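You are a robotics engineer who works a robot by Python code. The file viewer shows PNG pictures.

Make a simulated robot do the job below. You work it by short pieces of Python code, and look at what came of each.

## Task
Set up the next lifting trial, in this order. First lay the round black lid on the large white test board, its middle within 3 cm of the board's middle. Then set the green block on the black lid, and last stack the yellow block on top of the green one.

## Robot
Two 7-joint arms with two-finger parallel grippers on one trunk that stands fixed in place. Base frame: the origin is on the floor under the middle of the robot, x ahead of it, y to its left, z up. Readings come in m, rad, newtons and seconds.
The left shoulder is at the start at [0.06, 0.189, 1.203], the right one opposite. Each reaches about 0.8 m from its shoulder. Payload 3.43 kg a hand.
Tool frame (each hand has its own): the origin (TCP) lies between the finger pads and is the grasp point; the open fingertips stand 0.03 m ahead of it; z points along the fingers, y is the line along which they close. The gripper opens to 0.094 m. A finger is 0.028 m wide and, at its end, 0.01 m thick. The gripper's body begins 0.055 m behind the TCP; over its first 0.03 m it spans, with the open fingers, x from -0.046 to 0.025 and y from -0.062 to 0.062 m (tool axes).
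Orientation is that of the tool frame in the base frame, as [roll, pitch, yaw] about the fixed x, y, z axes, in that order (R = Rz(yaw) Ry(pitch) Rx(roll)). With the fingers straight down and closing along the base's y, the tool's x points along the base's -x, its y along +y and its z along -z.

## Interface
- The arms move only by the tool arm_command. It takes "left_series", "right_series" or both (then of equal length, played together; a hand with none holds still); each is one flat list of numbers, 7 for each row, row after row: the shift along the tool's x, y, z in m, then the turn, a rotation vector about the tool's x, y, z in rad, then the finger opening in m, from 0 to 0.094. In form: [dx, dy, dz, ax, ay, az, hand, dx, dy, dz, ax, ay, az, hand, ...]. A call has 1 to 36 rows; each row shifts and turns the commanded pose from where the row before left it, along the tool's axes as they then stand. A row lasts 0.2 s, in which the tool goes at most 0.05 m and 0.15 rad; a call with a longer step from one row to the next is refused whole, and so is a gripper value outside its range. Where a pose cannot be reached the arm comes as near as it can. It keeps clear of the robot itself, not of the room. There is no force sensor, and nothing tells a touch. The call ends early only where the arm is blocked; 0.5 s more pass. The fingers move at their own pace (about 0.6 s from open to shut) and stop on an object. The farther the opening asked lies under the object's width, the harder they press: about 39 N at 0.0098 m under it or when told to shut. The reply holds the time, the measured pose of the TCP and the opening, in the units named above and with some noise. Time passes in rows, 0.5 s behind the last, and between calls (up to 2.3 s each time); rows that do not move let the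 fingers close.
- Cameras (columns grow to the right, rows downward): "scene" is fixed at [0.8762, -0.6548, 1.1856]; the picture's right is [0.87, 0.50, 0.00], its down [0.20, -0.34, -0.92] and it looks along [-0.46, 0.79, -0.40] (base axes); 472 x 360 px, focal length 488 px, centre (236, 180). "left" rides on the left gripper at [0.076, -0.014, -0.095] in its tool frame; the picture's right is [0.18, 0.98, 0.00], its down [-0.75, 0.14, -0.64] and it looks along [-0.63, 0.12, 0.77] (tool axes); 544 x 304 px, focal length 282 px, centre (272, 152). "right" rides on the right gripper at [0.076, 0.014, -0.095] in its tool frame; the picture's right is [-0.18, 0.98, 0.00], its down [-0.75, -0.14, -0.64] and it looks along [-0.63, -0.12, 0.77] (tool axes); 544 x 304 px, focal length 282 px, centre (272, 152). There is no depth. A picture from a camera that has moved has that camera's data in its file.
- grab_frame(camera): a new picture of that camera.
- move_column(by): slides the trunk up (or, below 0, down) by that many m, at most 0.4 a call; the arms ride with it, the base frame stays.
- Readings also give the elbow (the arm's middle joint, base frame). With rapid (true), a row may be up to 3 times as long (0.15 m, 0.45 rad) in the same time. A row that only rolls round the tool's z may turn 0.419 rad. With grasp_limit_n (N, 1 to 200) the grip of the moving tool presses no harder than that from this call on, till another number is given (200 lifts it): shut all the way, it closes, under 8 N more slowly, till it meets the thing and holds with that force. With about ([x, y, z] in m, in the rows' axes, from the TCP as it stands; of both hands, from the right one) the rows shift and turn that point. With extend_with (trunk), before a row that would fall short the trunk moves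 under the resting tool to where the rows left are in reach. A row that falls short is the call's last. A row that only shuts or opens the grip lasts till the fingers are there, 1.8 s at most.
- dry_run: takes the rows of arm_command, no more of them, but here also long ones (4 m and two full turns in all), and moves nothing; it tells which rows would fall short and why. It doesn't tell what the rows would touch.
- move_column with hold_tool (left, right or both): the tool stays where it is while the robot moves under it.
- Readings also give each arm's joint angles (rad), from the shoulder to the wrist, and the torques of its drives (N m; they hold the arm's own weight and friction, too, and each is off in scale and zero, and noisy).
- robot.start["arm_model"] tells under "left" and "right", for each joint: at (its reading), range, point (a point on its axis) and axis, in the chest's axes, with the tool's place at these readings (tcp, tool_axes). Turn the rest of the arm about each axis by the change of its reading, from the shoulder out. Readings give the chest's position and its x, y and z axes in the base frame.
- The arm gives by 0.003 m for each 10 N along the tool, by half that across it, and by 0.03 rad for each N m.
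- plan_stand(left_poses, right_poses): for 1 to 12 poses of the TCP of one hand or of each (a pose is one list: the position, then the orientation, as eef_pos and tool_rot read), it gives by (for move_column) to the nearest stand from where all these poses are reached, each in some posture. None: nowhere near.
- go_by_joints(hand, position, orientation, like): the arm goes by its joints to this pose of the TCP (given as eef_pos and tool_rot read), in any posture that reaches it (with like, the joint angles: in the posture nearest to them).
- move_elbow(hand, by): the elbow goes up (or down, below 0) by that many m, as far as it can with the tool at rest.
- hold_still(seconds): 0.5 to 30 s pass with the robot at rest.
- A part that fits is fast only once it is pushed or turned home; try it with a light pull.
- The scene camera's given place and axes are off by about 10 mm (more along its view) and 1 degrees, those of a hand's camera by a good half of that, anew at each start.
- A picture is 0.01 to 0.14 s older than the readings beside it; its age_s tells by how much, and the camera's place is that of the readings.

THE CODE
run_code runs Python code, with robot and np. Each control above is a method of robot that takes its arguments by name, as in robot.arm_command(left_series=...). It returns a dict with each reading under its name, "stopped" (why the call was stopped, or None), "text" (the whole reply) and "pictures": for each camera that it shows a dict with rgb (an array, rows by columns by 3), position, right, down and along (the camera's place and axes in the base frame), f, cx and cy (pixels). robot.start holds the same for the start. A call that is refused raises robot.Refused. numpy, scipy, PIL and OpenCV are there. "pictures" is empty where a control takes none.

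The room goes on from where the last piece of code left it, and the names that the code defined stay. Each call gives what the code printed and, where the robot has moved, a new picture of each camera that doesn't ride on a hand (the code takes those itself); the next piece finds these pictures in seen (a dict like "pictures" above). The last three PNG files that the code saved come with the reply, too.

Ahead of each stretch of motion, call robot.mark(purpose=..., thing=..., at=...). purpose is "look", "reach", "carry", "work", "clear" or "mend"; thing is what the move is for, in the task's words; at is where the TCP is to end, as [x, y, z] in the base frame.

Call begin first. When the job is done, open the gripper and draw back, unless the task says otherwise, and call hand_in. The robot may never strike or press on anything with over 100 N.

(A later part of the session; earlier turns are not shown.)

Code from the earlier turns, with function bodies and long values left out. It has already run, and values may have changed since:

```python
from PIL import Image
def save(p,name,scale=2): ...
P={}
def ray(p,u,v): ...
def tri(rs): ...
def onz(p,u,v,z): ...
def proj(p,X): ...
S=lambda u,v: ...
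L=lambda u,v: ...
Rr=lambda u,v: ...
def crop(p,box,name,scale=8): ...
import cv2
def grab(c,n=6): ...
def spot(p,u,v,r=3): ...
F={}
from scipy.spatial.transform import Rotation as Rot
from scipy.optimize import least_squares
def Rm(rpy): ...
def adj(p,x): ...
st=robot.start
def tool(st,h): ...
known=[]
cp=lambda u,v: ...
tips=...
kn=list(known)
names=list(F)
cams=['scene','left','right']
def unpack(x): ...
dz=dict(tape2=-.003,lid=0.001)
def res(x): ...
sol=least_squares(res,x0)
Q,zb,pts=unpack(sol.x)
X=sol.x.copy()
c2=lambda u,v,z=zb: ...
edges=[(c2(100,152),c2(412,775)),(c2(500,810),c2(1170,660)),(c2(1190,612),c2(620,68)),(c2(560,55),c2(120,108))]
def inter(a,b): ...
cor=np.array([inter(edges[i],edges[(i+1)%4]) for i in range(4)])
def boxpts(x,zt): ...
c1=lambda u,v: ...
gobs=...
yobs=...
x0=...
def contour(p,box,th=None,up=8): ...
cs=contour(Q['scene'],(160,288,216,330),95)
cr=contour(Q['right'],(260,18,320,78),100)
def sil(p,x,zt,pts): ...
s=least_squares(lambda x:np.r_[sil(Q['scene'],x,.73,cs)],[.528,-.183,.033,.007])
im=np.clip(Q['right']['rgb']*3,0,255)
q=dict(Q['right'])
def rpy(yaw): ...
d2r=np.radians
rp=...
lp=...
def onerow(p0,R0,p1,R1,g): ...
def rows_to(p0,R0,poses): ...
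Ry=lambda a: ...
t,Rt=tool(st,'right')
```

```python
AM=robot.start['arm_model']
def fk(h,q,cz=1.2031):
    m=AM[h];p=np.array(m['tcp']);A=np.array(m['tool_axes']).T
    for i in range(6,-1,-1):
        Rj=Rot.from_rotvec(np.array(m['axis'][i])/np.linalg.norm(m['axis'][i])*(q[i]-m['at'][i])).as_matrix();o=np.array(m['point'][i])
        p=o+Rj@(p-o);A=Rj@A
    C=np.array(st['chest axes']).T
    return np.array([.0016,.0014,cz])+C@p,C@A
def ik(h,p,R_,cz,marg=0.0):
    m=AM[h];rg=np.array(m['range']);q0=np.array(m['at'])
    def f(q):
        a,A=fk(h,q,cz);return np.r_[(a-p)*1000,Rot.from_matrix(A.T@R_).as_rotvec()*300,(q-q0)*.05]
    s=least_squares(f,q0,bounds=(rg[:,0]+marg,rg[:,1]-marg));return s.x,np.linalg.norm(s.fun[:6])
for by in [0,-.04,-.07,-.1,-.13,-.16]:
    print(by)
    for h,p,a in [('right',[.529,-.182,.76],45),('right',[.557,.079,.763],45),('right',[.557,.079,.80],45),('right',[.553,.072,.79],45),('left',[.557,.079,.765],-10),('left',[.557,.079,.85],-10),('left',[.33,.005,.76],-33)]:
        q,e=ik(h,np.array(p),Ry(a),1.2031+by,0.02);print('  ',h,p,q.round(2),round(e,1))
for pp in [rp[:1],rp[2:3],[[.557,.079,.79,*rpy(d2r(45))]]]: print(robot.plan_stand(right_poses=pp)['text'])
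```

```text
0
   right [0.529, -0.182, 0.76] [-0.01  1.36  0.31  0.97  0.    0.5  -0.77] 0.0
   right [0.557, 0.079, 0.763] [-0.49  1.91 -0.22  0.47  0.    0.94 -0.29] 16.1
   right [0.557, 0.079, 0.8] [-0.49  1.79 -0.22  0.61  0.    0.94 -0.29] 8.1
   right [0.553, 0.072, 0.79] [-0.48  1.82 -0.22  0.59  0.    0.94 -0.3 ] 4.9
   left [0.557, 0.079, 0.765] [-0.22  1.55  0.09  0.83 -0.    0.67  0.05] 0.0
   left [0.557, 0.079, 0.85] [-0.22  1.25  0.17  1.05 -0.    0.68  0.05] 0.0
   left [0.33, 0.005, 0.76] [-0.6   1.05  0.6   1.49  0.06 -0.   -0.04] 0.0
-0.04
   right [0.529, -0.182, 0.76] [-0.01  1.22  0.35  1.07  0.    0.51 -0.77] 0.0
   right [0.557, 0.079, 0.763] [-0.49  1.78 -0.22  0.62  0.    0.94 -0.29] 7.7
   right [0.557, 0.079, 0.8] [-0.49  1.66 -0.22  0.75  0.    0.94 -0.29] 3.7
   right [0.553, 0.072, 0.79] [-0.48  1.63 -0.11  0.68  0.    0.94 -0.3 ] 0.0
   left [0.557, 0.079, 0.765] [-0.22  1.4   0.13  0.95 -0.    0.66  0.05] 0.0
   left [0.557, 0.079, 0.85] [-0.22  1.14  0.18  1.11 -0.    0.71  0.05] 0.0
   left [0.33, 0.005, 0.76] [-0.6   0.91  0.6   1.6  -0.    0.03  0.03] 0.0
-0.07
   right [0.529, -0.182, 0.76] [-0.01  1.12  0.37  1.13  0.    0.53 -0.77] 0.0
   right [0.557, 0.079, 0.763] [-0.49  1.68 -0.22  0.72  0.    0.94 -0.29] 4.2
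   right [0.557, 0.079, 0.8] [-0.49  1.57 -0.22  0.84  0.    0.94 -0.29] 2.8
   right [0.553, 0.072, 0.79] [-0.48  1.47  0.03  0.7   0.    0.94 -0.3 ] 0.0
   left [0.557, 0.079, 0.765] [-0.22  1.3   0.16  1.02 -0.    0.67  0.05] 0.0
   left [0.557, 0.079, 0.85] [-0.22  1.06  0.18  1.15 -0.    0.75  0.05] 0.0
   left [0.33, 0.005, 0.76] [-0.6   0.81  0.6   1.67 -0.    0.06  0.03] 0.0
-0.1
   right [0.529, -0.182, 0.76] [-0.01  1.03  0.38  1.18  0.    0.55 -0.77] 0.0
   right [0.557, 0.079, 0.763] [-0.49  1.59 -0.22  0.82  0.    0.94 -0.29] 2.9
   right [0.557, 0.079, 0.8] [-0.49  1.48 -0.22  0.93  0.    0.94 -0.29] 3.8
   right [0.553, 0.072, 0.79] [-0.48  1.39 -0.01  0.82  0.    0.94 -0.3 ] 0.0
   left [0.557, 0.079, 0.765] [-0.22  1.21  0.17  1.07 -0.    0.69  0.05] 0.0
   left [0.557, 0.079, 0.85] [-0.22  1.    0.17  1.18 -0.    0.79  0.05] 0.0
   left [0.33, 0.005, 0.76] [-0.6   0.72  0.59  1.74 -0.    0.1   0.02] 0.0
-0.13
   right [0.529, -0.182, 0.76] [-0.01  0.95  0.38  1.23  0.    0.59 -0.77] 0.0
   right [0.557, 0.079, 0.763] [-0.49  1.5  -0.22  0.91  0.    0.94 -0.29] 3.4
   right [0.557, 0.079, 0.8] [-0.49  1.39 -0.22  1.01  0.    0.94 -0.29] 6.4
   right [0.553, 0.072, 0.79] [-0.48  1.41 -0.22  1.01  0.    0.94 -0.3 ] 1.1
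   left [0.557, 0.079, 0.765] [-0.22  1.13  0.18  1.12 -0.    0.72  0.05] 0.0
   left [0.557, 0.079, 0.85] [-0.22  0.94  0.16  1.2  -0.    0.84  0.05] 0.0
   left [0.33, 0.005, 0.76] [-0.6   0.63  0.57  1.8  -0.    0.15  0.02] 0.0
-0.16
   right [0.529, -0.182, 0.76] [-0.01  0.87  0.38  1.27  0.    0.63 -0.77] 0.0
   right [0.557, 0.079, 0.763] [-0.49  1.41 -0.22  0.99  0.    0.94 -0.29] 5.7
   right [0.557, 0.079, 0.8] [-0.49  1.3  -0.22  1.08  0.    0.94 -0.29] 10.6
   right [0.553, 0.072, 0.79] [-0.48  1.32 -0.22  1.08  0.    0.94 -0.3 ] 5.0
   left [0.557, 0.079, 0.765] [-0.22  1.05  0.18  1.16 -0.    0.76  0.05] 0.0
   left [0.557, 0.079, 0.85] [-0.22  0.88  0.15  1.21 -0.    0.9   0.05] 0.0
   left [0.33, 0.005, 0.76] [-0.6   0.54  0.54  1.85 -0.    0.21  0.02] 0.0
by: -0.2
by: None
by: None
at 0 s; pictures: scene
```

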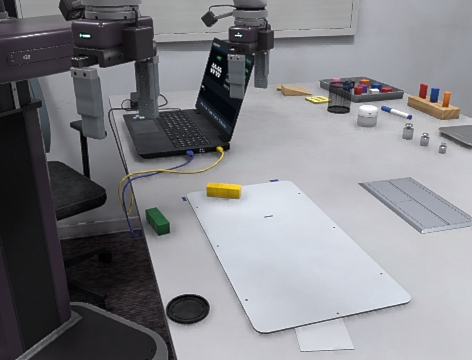

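```python
def RL(yaw,lean): return Ry(yaw)@Rot.from_rotvec([0,-d2r(lean),0]).as_matrix()
print(RL(30,3))
for by in [0,-.05,-.08]:
  for lean in [1,2,3,5]:
    o=[]
    for p in [[.557,.079,.763],[.557,.079,.80],[.55,.07,.84]]:
        q,e=ik('right',np.array(p),RL(30,lean),1.2031+by,0.02);o.append((q[[1,2,3,5]].round(2).tolist(),round(float(e),1)))
    print(by,lean,o)
for lean in [2,3,5]:
    e=list(Rot.from_matrix(RL(30,lean)).as_euler('xyz'))
    print(robot.plan_stand(right_poses=[[.557,.079,.763,*e],[.557,.079,.79,*e],[.529,-.182,.76,*e]])['text'])
```

```text
[[-0.8648 -0.5     0.0453]
 [-0.4993  0.866   0.0262]
 [-0.0523  0.     -0.9986]]
0 1 [([1.92, -0.22, 0.45, 0.94], 12.9), ([1.8, -0.22, 0.59, 0.94], 4.7), ([1.48, 0.06, 0.7, 0.88], 0.0)]
0 2 [([1.94, -0.22, 0.43, 0.94], 9.9), ([1.81, -0.22, 0.57, 0.94], 1.2), ([1.46, 0.08, 0.73, 0.84], 0.0)]
0 3 [([1.95, -0.22, 0.4, 0.94], 6.9), ([1.72, -0.06, 0.52, 0.91], 0.0), ([1.43, 0.1, 0.76, 0.8], 0.0)]
0 5 [([1.97, -0.22, 0.35, 0.94], 1.3), ([1.64, 0.01, 0.61, 0.8], 0.0), ([1.39, 0.14, 0.81, 0.72], 0.0)]
-0.05 1 [([1.76, -0.22, 0.64, 0.94], 2.7), ([1.56, -0.07, 0.69, 0.94], 0.0), ([1.31, 0.11, 0.81, 0.89], 0.0)]
-0.05 2 [([1.68, -0.05, 0.54, 0.94], 0.0), ([1.5, 0.03, 0.67, 0.91], 0.0), ([1.29, 0.13, 0.83, 0.86], 0.0)]
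-0.05 3 [([1.64, -0.02, 0.58, 0.88], 0.0), ([1.47, 0.06, 0.7, 0.86], 0.0), ([1.27, 0.14, 0.86, 0.82], 0.0)]
-0.05 5 [([1.57, 0.04, 0.65, 0.79], 0.0), ([1.42, 0.1, 0.76, 0.78], 0.0), ([1.23, 0.18, 0.9, 0.75], 0.0)]
-0.08 1 [([1.61, -0.12, 0.7, 0.94], 0.0), ([1.45, -0.02, 0.76, 0.94], 0.0), ([1.23, 0.12, 0.85, 0.92], 0.0)]
-0.08 2 [([1.53, 0.02, 0.65, 0.91], 0.0), ([1.39, 0.07, 0.74, 0.91], 0.0), ([1.21, 0.14, 0.88, 0.88], 0.0)]
-0.08 3 [([1.5, 0.05, 0.68, 0.86], 0.0), ([1.36, 0.09, 0.77, 0.87], 0.0), ([1.19, 0.15, 0.9, 0.85], 0.0)]
-0.08 5 [([1.44, 0.09, 0.74, 0.78], 0.0), ([1.32, 0.13, 0.82, 0.8], 0.0), ([1.15, 0.18, 0.94, 0.78], 0.0)]
by: None
by: None
by: -0.2
at 0 s; pictures: scene
```

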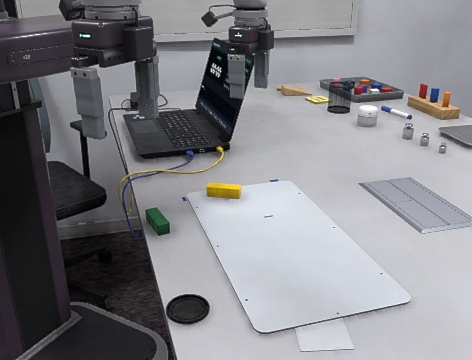

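```python
from scipy.interpolate import CubicSpline, PchipInterpolator
from scipy.spatial.transform import Slerp
last=dict(st)
def cur(h): return tool(last,h)
def path(p0,R0,g0,way,R1,g1,n,rot_span=(0,1),g_span=(0,1)):
    """smooth path through way points, eased; returns n poses"""
    pts=np.array([p0]+list(way),float)
    d=np.r_[0,np.cumsum(np.linalg.norm(np.diff(pts,axis=0),axis=1)+1e-9)]
    f=PchipInterpolator(d/d[-1],pts)
    sl=Slerp([0,1],Rot.from_matrix([R0,R1]));out=[]
    for i in range(1,n+1):
        t=i/n;s=0.65*(3*t*t-2*t**3)+0.35*t
        cl=lambda sp:float(np.clip((s-sp[0])/(sp[1]-sp[0]),0,1))
        out.append((f(s),sl(cl(rot_span)).as_matrix(),g0+(g1-g0)*cl(g_span)))
    return out
def chk(rows):
    a=np.array(rows).reshape(-1,7);return len(a),np.linalg.norm(a[:,:3],axis=1).max().round(4),np.linalg.norm(a[:,3:6],axis=1).max().round(3)
def show(r):
    print('stopped',r['stopped'],'t',r['clock'],'chest',r.get('chest position'))
    for h in ['left','right']:
        print(h,r[h+'_eef_pos'],r[h+'_tool_rot'],r[h+'_gripper_width'],r[h+'_joint angles'],r[h+'_joint torques'])
def go(left=None,right=None,dry=False,**kw):
    global last
    a={}
    for h,ps in [('left',left),('right',right)]:
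        if ps is not None:
            a[h+'_series']=rows_to(*cur(h),ps);print(h,chk(a[h+'_series']))
    if dry:
        t=robot.dry_run(**a)['text'];print(t);return t
    r=robot.arm_command(**a,**kw);last=r;show(r);return r
robot.mark(purpose='reach',thing='round black lid',at=[.529,-.182,.761])
last=robot.move_column(by=-0.09);show(last)
RLID=RL(35,2.5)
p,R0=cur('right')
ps=path(p,R0,.094,[[.527,-.184,.825]],RLID,.088,7)
go(right=ps,dry=True)
```

```text
stopped None t 1.7 chest [0.0015, -0.0002, 1.1133]
left [0.413, 0.2243, 0.9031] [3.141, -0.002, 3.14] 0.0943 [0.099, 0.424, 0.419, 1.852, 0.0, 0.445, -0.099] [-0.1, -11.66, -9.76, -4.23, -0.08, -0.07, -0.13]
right [0.4516, -0.201, 0.9491] [3.14, -0.002, 3.141] 0.0939 [0.031, 0.37, 0.442, 1.66, 0.0, 0.672, -0.031] [-0.24, -11.04, -8.46, -5.04, 0.23, 0.02, 0.01]
right (7, np.float64(0.0275), np.float64(0.115))
every row is in reach
at 2 s; pictures: scene
```

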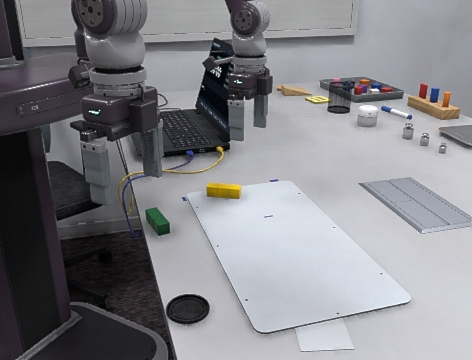

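```python
rr=[robot.grab_frame(camera='right') for i in range(2)]
print(rr[0].keys())
P1={c:grab(c,6) for c in cams};st1=dict(last)
r=go(right=ps)
P2={c:grab(c,6) for c in cams};st2=dict(last)
save(P1['right'],'a.png');save(P2['right'],'b.png');save(P2['scene'],'c.png',3)
for PP in (P1,P2): print(PP['right']['position'],PP['left']['position'])
```

```text
dict_keys(['stopped', 'text', 'taken', 'pictures'])
right (7, np.float64(0.0275), np.float64(0.115))
stopped None t 4.2 chest [0.0033, -0.0007, 1.1133]
left [0.4133, 0.2242, 0.9026] [3.141, -0.002, 3.14] 0.0943 [0.099, 0.424, 0.421, 1.852, 0.0, 0.445, -0.099] [-0.27, -12.0, -9.97, -3.91, -0.1, 0.03, -0.1]
right [0.5263, -0.185, 0.827] [-3.139, 0.04, -2.532] 0.0876 [0.0, 0.824, 0.435, 1.29, 0.042, 0.557, -0.646] [-0.17, -15.32, -9.01, -4.37, 0.28, 0.06, 0.04]
[ 0.377  -0.1871  1.0443] [0.3389 0.209  0.999 ]
[ 0.4538 -0.2196  0.9177] [0.3392 0.209  0.9985]
at 4 s; pictures: scene, a.png, b.png, c.png
```

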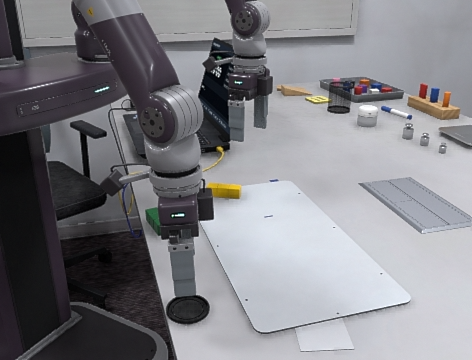

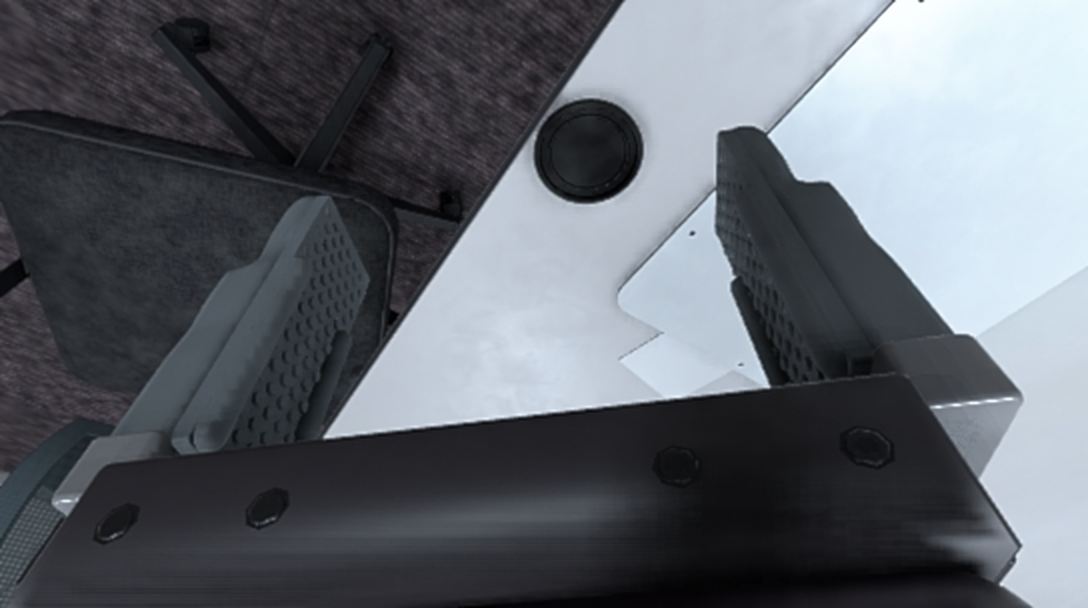

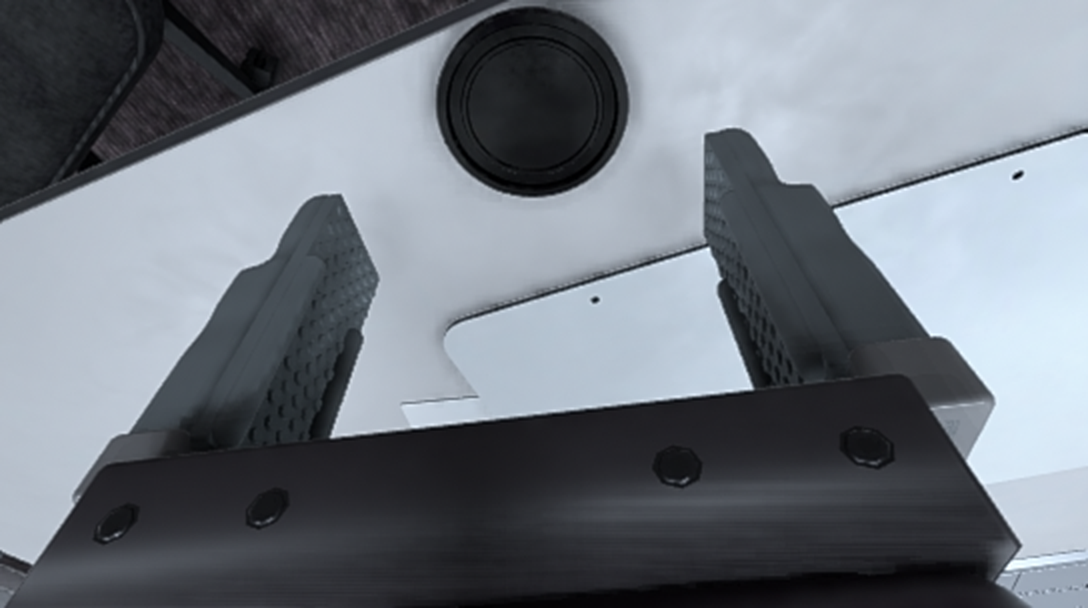

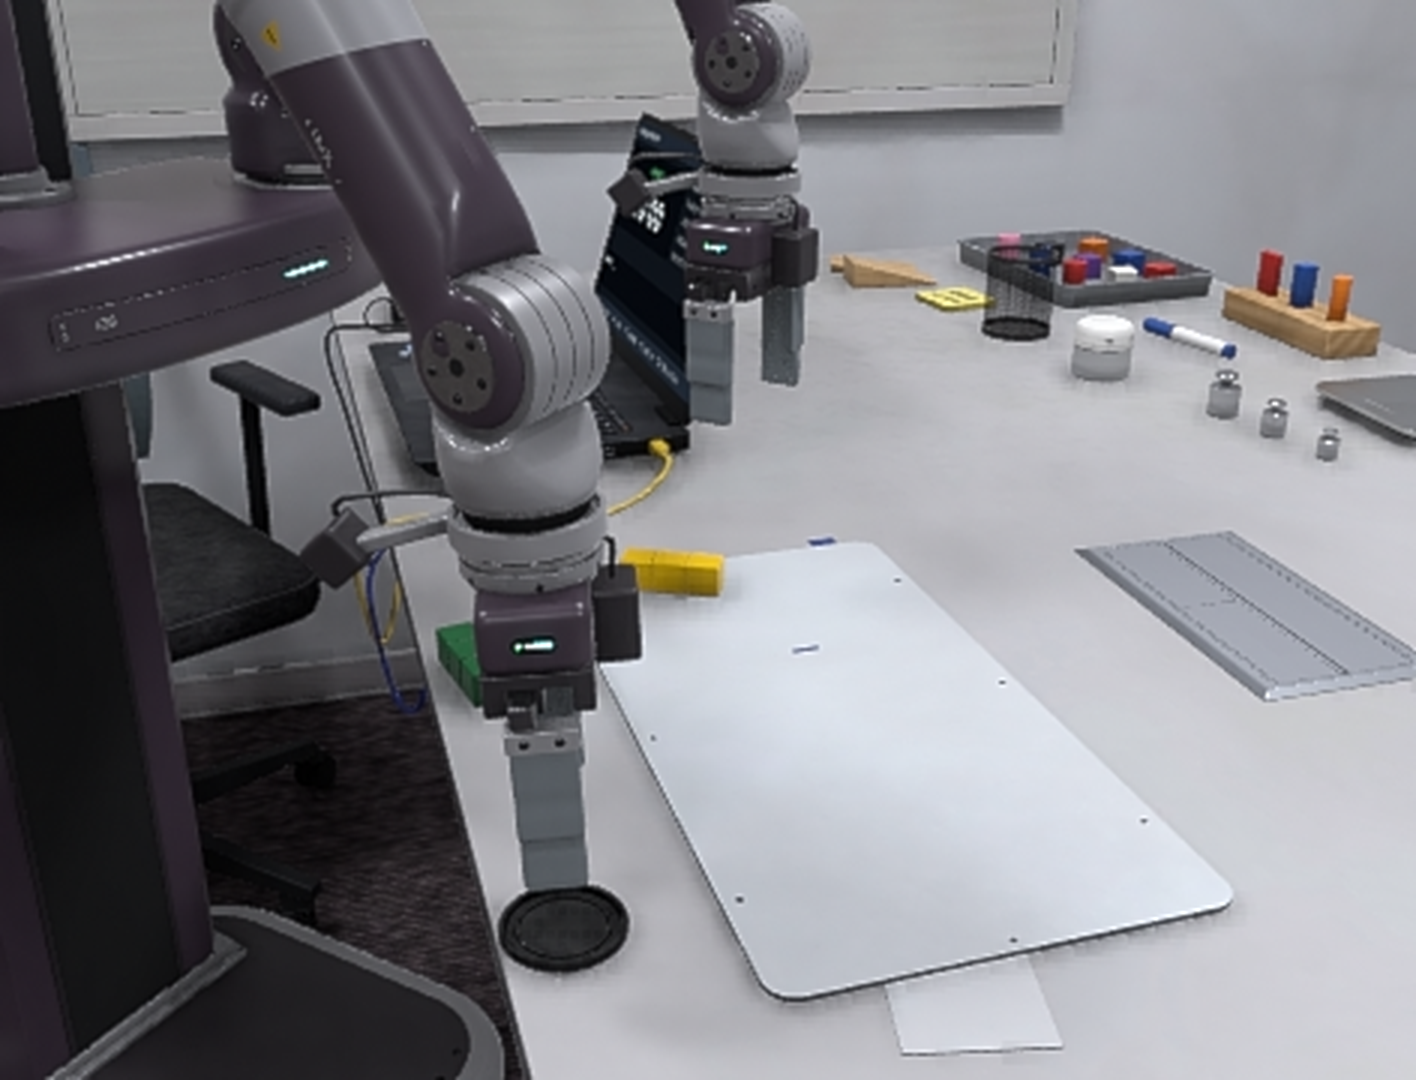

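```python
V={'scene':('scene',P['scene']),'left':('left',P['left']),'right':('right',P['right']),'r1':('right',P1['right']),'r2':('right',P2['right']),'l1':('left',P1['left'])}
FF={n:dict(d) for n,d in F.items() if n!='lid'}
def addview(v,Xc,hs,r=3):
    c,p=V[v];q=adj(p,Xc[6*cams.index(c):][:6])
    for n in hs:
        uv=proj(q,[*PT[n],zb]);s=spot(p,*uv,r);s=spot(p,*s,r);print(v,n,uv,s);FF[n][v]=s
PT=dict(zip(names,pts))
addview('r1',X,['h1','h2']);addview('r2',X,['h1','h5'],4)
for n in ['h3','h4','h5','h1','tape']: print(n,proj(adj(P1['left'],X[6:12]),[*PT[n],zb])*2)
save(P1['left'],'a.png')
q=dict(P2['right']);q['rgb']=np.clip(q['rgb']*2.5,0,255);crop(q,(205,0,330,110),'b.png',8)
crop(P2['scene'],(150,230,230,335),'c.png',10)
```

```text
r1 h1 [345.8272 116.798 ] [346.2043 116.7883]
r1 h2 [369.959  182.5217] [370.4306 182.426 ]
r2 h1 [297.3568 150.2269] [297.6818 150.0195]
r2 h5 [508.7032  88.6974] [509.0071  87.7469]
h3 [396.9331 373.4061]
h4 [599.9337 256.0902]
h5 [36.3497 96.699 ]
h1 [-94.7207 265.1014]
tape [361.1472 201.9693]
at 4 s; pictures: a.png, b.png, c.png
```

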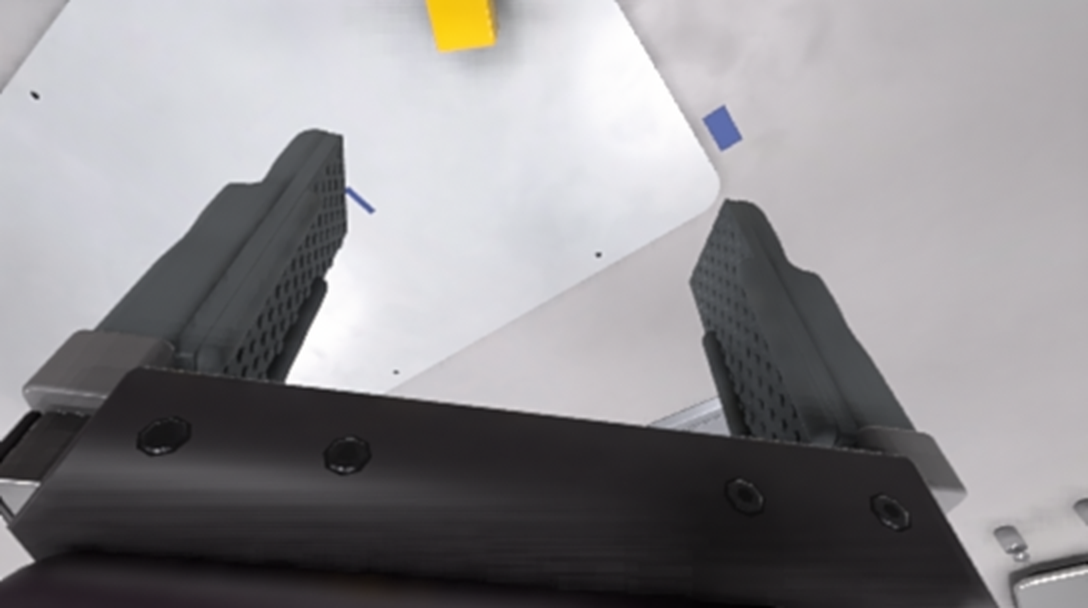

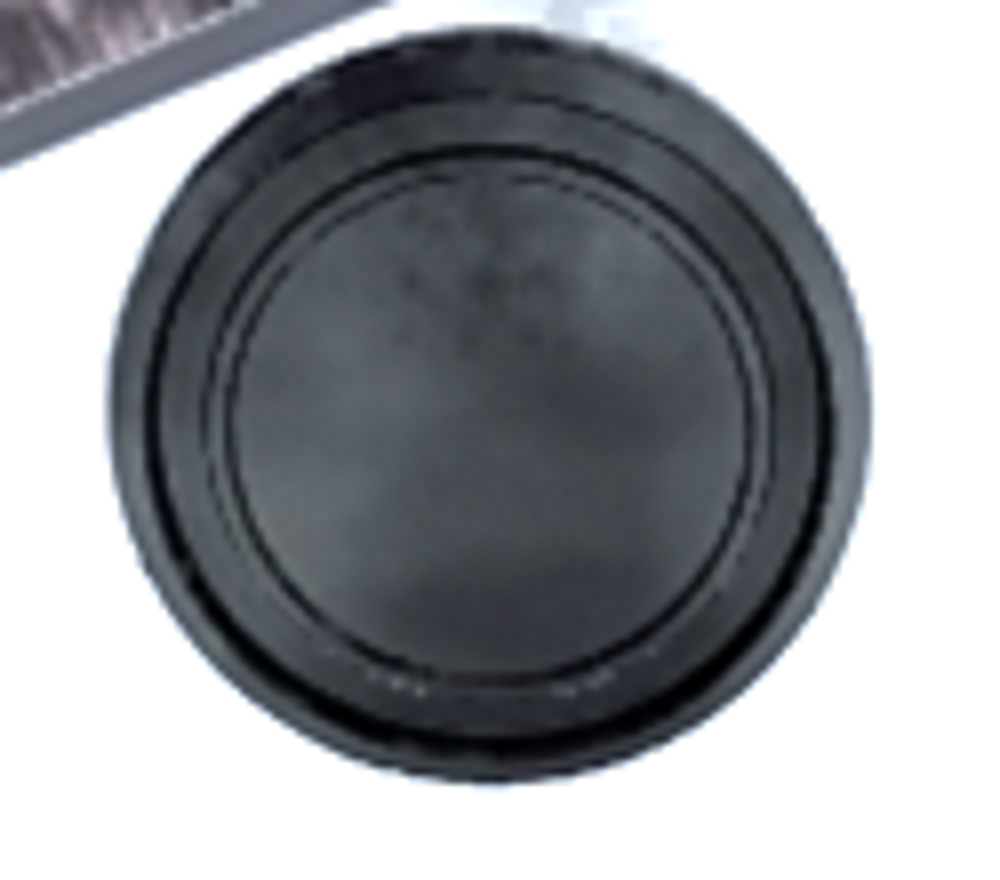

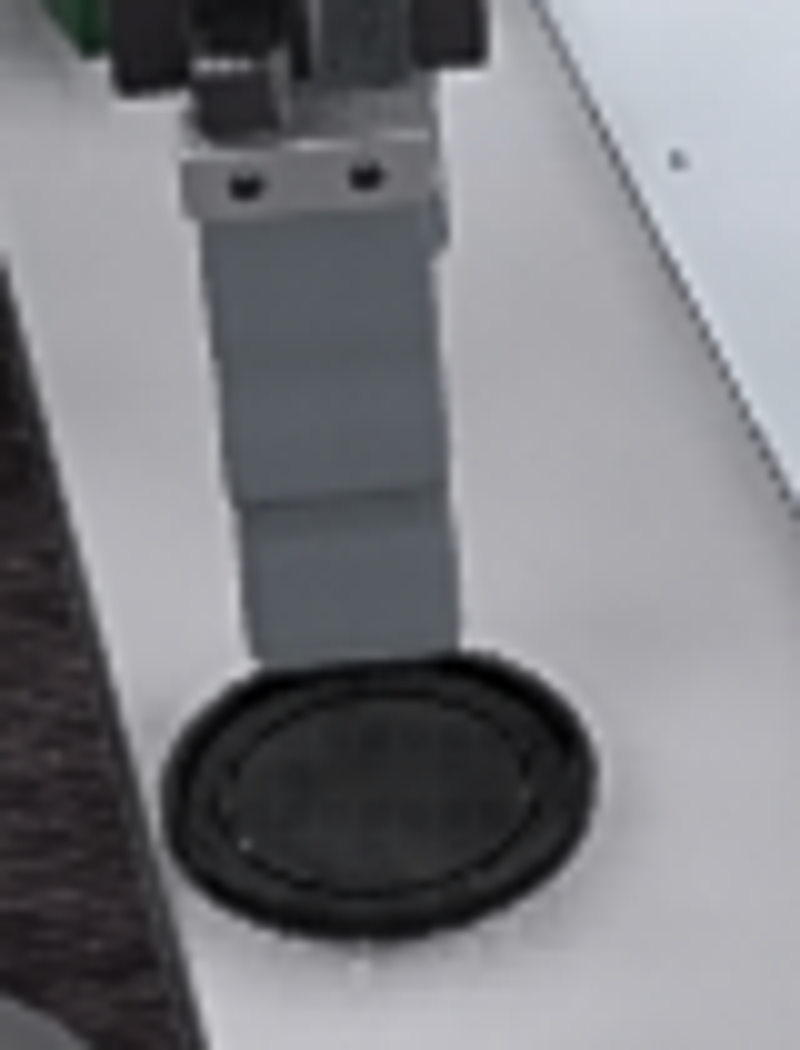

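```python
addview('l1',X,['h3','h4','h5'],2)
CON={'scene':cs,'right':cr,'r1':contour(P1['right'],(262,44,328,108),100),'r2':contour(P2['right'],(212,0,322,104),100)}
# r2 outline: keep away from the table edge band
c_=CON['r2'];print(cv2.fitEllipse(c_.astype(np.float32)))
names2=list(FF);vn=[v for v in V if v!='scene']
ang=np.linspace(0,2*np.pi,120,endpoint=False);nn=np.c_[np.cos(ang),np.sin(ang)][::5]
SUP={v:(CON[v]@nn.T).max(0) for v in CON}
def projN(p,Xs):
    d=Xs-p['position'];z=d@p['along'];return np.c_[p['cx']+p['f']*(d@p['right'])/z,p['cy']+p['f']*(d@p['down'])/z]
def cyl(x):
    return np.vstack([np.c_[x[0]+x[2]*np.cos(ang),x[1]+x[2]*np.sin(ang),np.full(len(ang),x[4]+k*x[3])] for k in (0,1)])
def un2(x):
    Qv={}
    for v,(c,p) in V.items():
        e=x[6*cams.index(c):][:6].copy()
        if v!='scene': e=e+x[24+6*vn.index(v):][:6]
        Qv[v]=adj(p,e)
    return Qv,x[18],x[19:24],x[24+6*len(vn):].reshape(-1,2)
def res2(x):
    Qv,z,lid,pts=un2(x);r=[]
    for i,c in enumerate(cams):
        s=1 if c=='scene' else .55
        r+=list(x[6*i:6*i+3]/(np.array([.008,.008,.014])*s));r+=list(x[6*i+3:6*i+6]/(.014*s))
    r+=list((x[24:24+6*len(vn)].reshape(-1,6)/np.array([.0006]*3+[.001]*3)).ravel())
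    for n,pt in zip(names2,pts):
        for v,uv in FF[n].items():
            r+=list((proj(Qv[v],[*pt,z+dz.get(n,0)])-uv)/(.3 if n[0]=='h' else .8))
    for c,Xk,uv,s in kn: r+=list((proj(Qv[c],Xk)-uv)/s)
    cy=cyl(lid)
    for v in SUP: r+=list(((projN(Qv[v],cy)@nn.T).max(0)-SUP[v])/.7)
    return np.array(r)
x0=np.r_[X[:19],[.5294,-.1825,.032,.005,.73],np.zeros(6*len(vn)),np.ravel([PT[n] for n in names2])]
sol2=least_squares(res2,x0,x_scale=.001);X2=sol2.x;Qv,zb2,lid,pts2=un2(X2)
print(X2[:18].reshape(3,6),zb2,lid,np.sqrt(np.diag(np.linalg.inv(sol2.jac.T@sol2.jac)))[18:24],np.abs(sol2.fun).max(),np.sqrt((sol2.fun**2).mean()))
print(dict(zip(names2,pts2)))
t,Rt=cur('right');print(proj(Qv['scene'],t+Rt@np.array([0,-.052,.03])),(150+35.7,230+66))
```

```text
l1 h3 [198.4665 186.703 ] [198.0884 186.1144]
l1 h4 [299.9669 128.0451] [299.2948 127.4355]
l1 h5 [18.1748 48.3495] [17.5648 47.7609]
((266.36871337890625, 50.18145751953125), (95.56734466552734, 97.45040130615234), 11.590083122253418)
[[-0.001  -0.0066 -0.0128  0.0004  0.0147  0.0083]
 [ 0.0051  0.0022  0.0001  0.0032 -0.0092  0.0043]
 [ 0.0027  0.0036  0.0019  0.003   0.0153 -0.004 ]] 0.7329913959567279 [ 0.5284 -0.182   0.0319  0.006   0.7298] [0.0011 0.0009 0.0006 0.0002 0.0008 0.0012] 5.644910149486496 0.7288942721072907
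{'h1': array([ 0.5956, -0.1215]), 'h2': array([ 0.7272, -0.0842]), 'h3': array([0.6375, 0.1633]), 'h4': array([0.5174, 0.2771]), 'h5': array([ 0.4758, -0.0073]), 'h6': array([0.7577, 0.0494]), 'h7': array([0.3549, 0.1066]), 'tape': array([0.5058, 0.1429]), 'tape2': array([0.4347, 0.3203])}
[184.5294 295.0544] (185.7, 296)
at 4 s; pictures: none, as the robot has not moved
```

```python
p,R0=cur('right')
ps=path(p,R0,.088,[[.5274,-.1829,.7617]],RLID,.080,5)
r=go(right=ps)
P3={c:grab(c,4) for c in ['scene','right']}
def camtcp(h,p):
    off=np.array([.076,.014 if h=='right' else -.014,-.095]);return p['position']-cur(h)[1]@off
print(camtcp('right',P3['right']))
save(P3['right'],'a.png');crop(P3['scene'],(150,250,230,345),'c.png',10)
```

```text
right (5, np.float64(0.0171), np.float64(0.001))
stopped None t 5.7 chest [0.0012, 0.0006, 1.1138]
left [0.4126, 0.2246, 0.9026] [3.141, -0.002, 3.14] 0.0943 [0.099, 0.428, 0.421, 1.85, 0.0, 0.445, -0.099] [-0.19, -11.89, -10.41, -4.12, -0.1, 0.12, -0.08]
right [0.5291, -0.1814, 0.7655] [-3.13, 0.048, -2.525] 0.0801 [-0.005, 0.986, 0.449, 1.189, 0.045, 0.471, -0.649] [-1.18, -11.14, -6.01, -3.18, 0.45, -0.26, -0.08]
[ 0.5301 -0.1832  0.7644]
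at 6 s; pictures: scene, a.png, c.png
```

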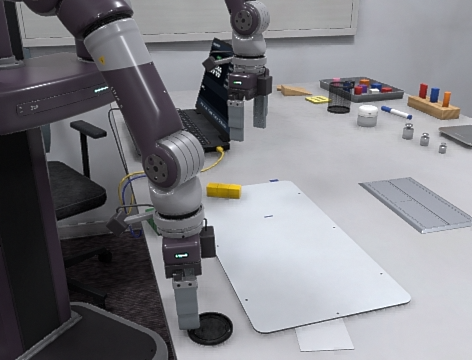

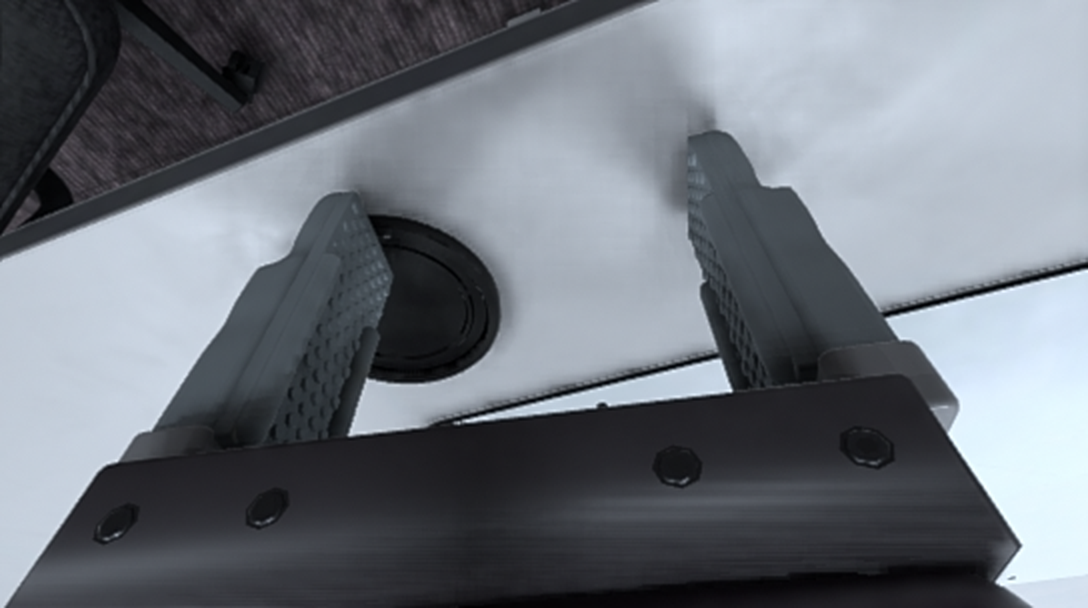

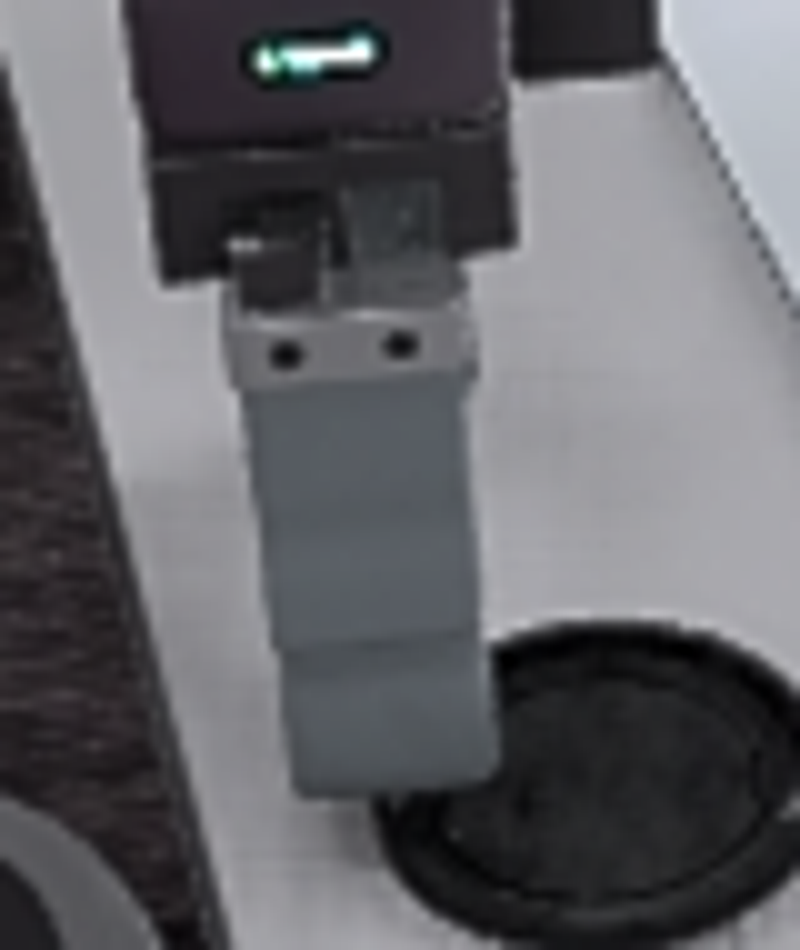

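```python
def CQ(c,p): return adj(p,X2[6*cams.index(c):][:6])
qs=CQ('scene',P3['scene']);qr=CQ('right',P3['right'])
crop(P3['scene'],(170,295,250,355),'c.png',12)
def edgepts(p,c0,r0,angs,th=100):
    from scipy.ndimage import map_coordinates
    g=p['rgb'].mean(2);out=[]
    for a in angs:
        rs=np.arange(r0[0],r0[1],.1);xs=c0[0]+rs*np.cos(a);ys=c0[1]+rs*np.sin(a)
        v=map_coordinates(g,[ys-.5,xs-.5],order=1);i=np.argmax(v>th)
        if v[i]>th and i>0: out.append((xs[i],ys[i]))
    return np.array(out)
es=edgepts(P3['scene'],(211,328),(5,30),d2r(np.arange(-110,170,6)),95)
er=edgepts(P3['right'],(205,150),(10,70),d2r(np.arange(-100,110,6)),95)
def fitlid(obs,x0,zt,r=.0319,h=.006):
    def f(x):
        o=[]
        for q,e in obs:
            hull=cv2.convexHull(projN(q,cyl([x[0],x[1],r,h,zt])).astype(np.float32))
            o+=[cv2.pointPolygonTest(hull,(float(a),float(b)),True) for a,b in e]
        return np.array(o)
    s=least_squares(f,x0,diff_step=1e-4,loss='soft_l1');return s.x,np.abs(s.fun).mean()
print(fitlid([(qs,es)],[.57,-.2],.7298),fitlid([(qr,er)],[.57,-.2],.7298))
d=np.abs(P3['scene']['rgb']-P['scene']['rgb']).max(2);Image.fromarray(np.clip(d*4,0,255).astype(np.uint8)).resize((944,720)).save('d.png')
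```

```text
(array([ 0.5801, -0.2026]), np.float64(0.198881050256392)) (array([ 0.5818, -0.204 ]), np.float64(0.5001539673805356))
at 6 s; pictures: c.png, d.png
```

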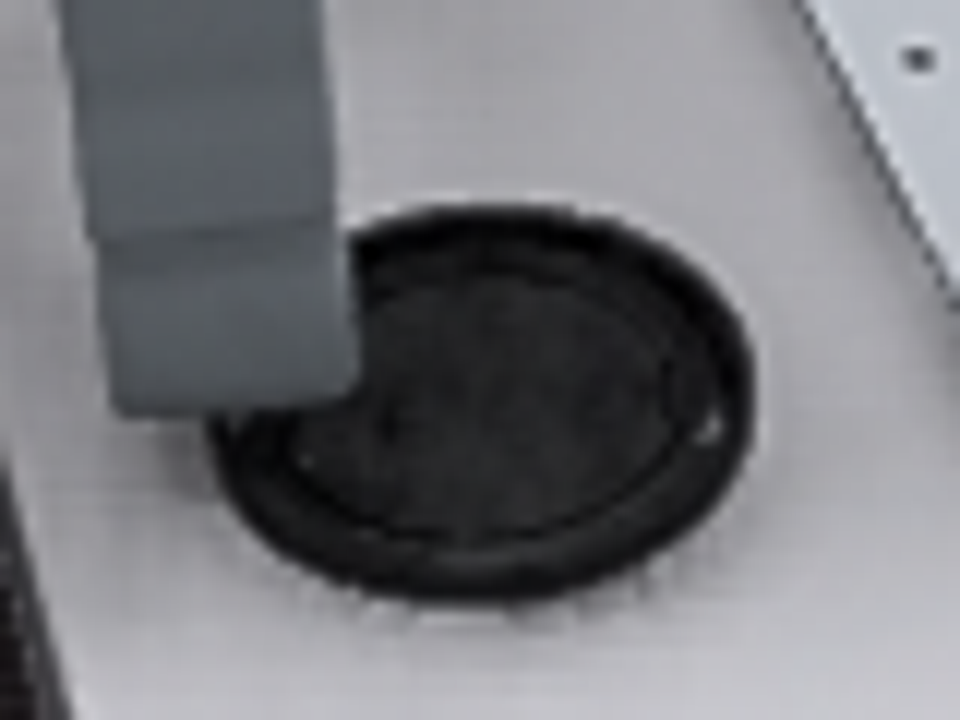

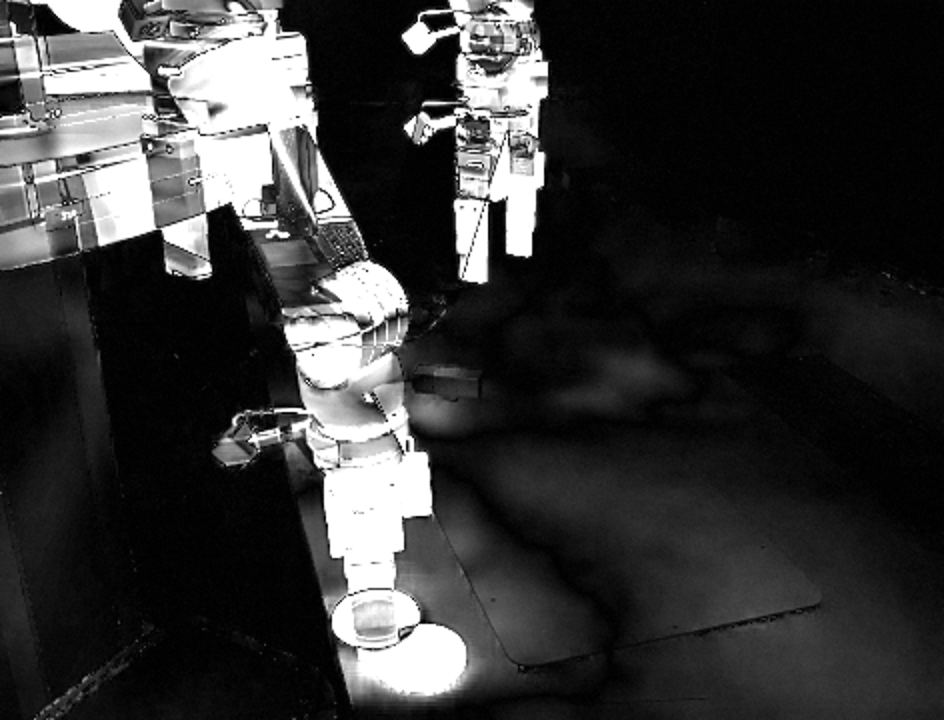

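```python
robot.mark(purpose='mend',thing='round black lid',at=[.5795,-.2037,.761])
p,R0=cur('right')
p=np.array([.5285,-.1825,.7635])
last['right_eef_pos']=list(p);last['right_tool_rot']=list(Rot.from_matrix(RLID).as_euler('xyz'))
ps=[(p+[0,0,.010],RLID,.080),(p+[.003,-.001,.022],RLID,.084),(p+[.018,-.007,.028],RLID,.088),(p+[.040,-.016,.028],RLID,.088),(np.array([.5795,-.2037,.788]),RLID,.088)]
r=go(right=ps)
P4={c:grab(c,4) for c in ['scene','right']}
print(camtcp('right',P4['right']))
save(P4['right'],'a.png');crop(P4['scene'],(170,255,260,355),'c.png',9)
```

```text
right (5, np.float64(0.0238), np.float64(0.0))
stopped None t 7.1 chest [0.003, -0.001, 1.1137]
left [0.4133, 0.2241, 0.9027] [3.141, -0.002, 3.14] 0.0943 [0.099, 0.422, 0.421, 1.854, 0.0, 0.443, -0.099] [-0.44, -11.92, -9.98, -4.08, -0.13, 0.09, -0.06]
right [0.5796, -0.2037, 0.7843] [3.14, 0.043, -2.527] 0.0879 [0.04, 1.121, 0.309, 0.986, 0.044, 0.688, -0.688] [-0.34, -17.68, -9.5, -4.77, 0.21, 0.02, 0.08]
[ 0.5797 -0.2054  0.7827]
at 7 s; pictures: scene, a.png, c.png
```

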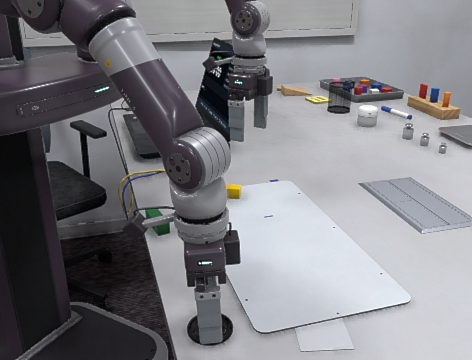

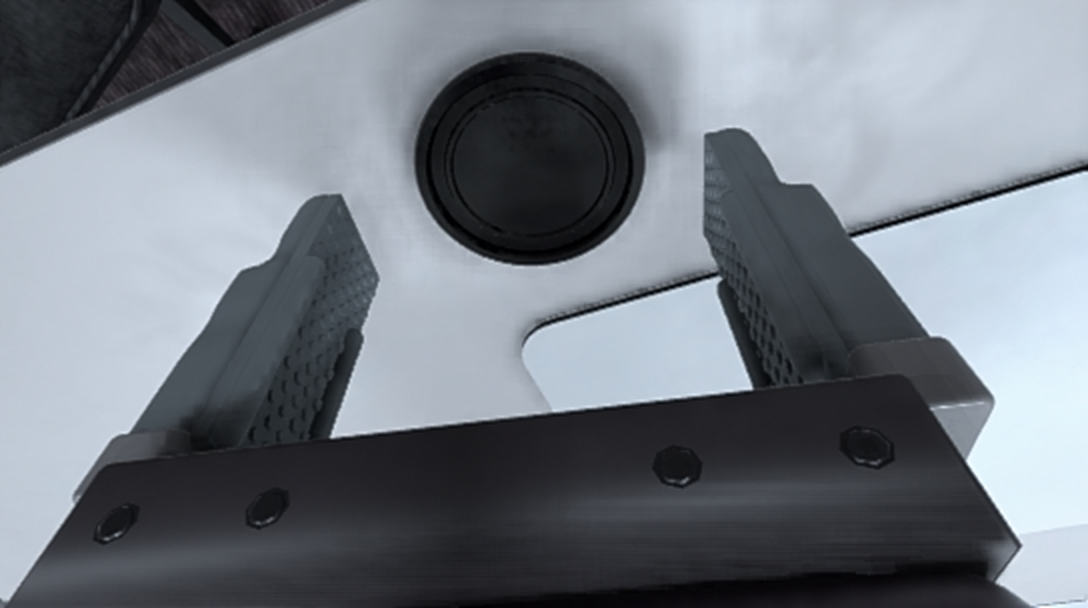

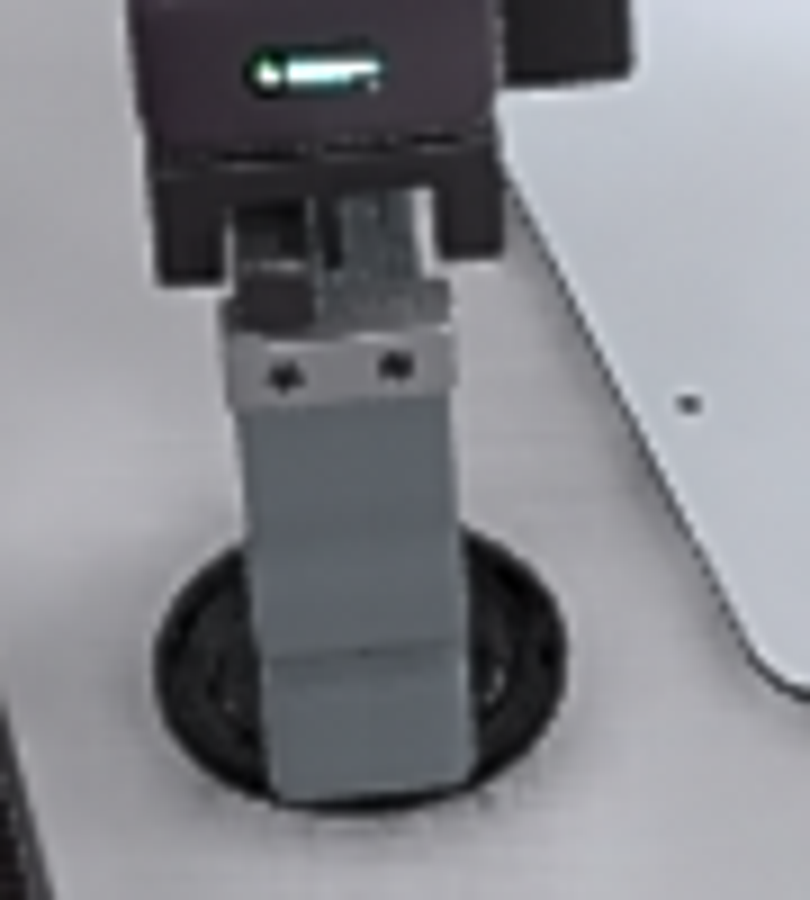

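```python
qr=CQ('right',P4['right'])
er=edgepts(P4['right'],(265,79),(10,70),d2r(np.arange(0,360,8)),70)
xy,e=fitlid([(qr,er)],[.58,-.203],.7298);print(xy,e)
s=least_squares(lambda x:(projN(qr,cyl([x[0],x[1],.0319,.006,x[2]]))@nn.T).max(0)-(er@nn.T).max(0),[.58,-.203,.73]);print(s.x)
assert np.linalg.norm(xy-[.5805,-.2035])<.004
CMD={'right':(np.array([.5796,-.2043,.7837]),RLID),'left':(np.array([.4133,.2242,.9027]),Ry(0))}
def go(left=None,right=None,dry=False,**kw):
    global last
    a={}
    for h,ps in [('left',left),('right',right)]:
        if ps is not None:
            a[h+'_series']=rows_to(*CMD[h],ps);print(h,chk(a[h+'_series']))
    if dry:
        t=robot.dry_run(**a)['text'];print(t);return t
    r=robot.arm_command(**a,**kw);last=r;show(r)
    for h,ps in [('left',left),('right',right)]:
        if ps is not None: CMD[h]=(np.array(ps[-1][0]),ps[-1][1])
    return r
tgt=np.r_[xy-[.001,.0007],.7608]
robot.mark(purpose='reach',thing='round black lid',at=list(map(float,tgt)))
r=go(right=path(*CMD['right'],.088,[tgt],RLID,.082,3))
P5={c:grab(c,4) for c in ['scene','right']}
print(camtcp('right',P5['right']))
save(P5['right'],'a.png');crop(P5['scene'],(170,265,260,360),'c.png',9)
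```

```text
[ 0.5813 -0.2035] 0.8213842880809419
[ 0.5821 -0.2031  0.7273]
right (3, np.float64(0.0098), np.float64(0.0))
stopped None t 8.4 chest [0.0029, -0.0009, 1.1136]
left [0.4133, 0.2242, 0.9026] [3.141, -0.002, 3.14] 0.0943 [0.099, 0.424, 0.421, 1.854, 0.0, 0.443, -0.099] [-0.31, -11.71, -10.12, -3.86, -0.12, 0.02, -0.11]
right [0.58, -0.2052, 0.7638] [3.141, 0.046, -2.528] 0.0822 [0.042, 1.189, 0.304, 0.941, 0.047, 0.672, -0.693] [-0.38, -17.0, -9.54, -5.18, 0.23, 0.1, 0.03]
[ 0.5802 -0.2055  0.7621]
at 8 s; pictures: scene, a.png, c.png
```

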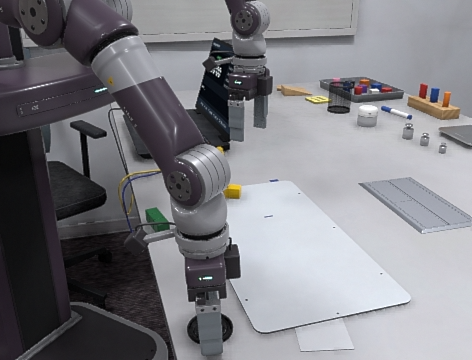

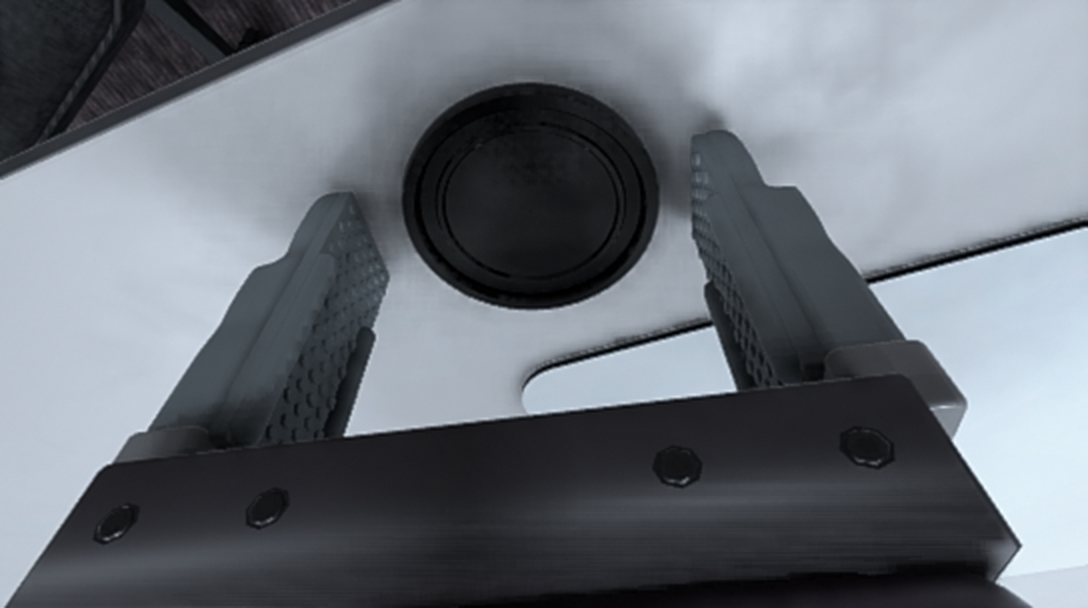

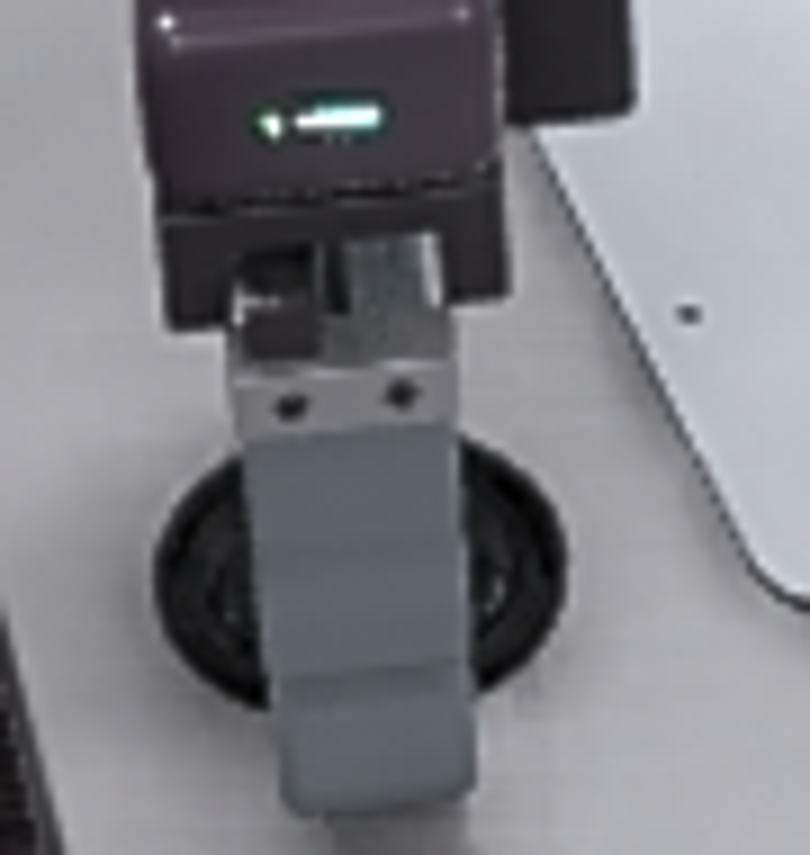

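```python
p=CMD['right'][0]+[0,0,-.003]
r=go(right=[(p,RLID,.074),(p,RLID,0.0),(p,RLID,0.0)],grasp_limit_n=15)
P6={c:grab(c,4) for c in ['scene','right']}
print(camtcp('right',P6['right']))
save(P6['right'],'a.png');crop(P6['scene'],(170,265,260,360),'c.png',9)
```

```text
right (3, np.float64(0.003), np.float64(0.0))
stopped None t 10.1 chest [0.0026, -0.0007, 1.1137]
left [0.4147, 0.2246, 0.9021] [3.141, -0.002, 3.14] 0.0943 [0.099, 0.424, 0.421, 1.852, 0.0, 0.443, -0.099] [-0.63, -12.13, -10.2, -3.9, -0.12, 0.07, -0.08]
right [0.5809, -0.2044, 0.7603] [3.141, 0.046, -2.53] 0.0644 [0.04, 1.196, 0.302, 0.934, 0.045, 0.672, -0.689] [-0.13, -15.39, -8.62, -4.44, 0.12, 0.04, -0.04]
[ 0.581  -0.205   0.7592]
at 10 s; pictures: scene, a.png, c.png
```

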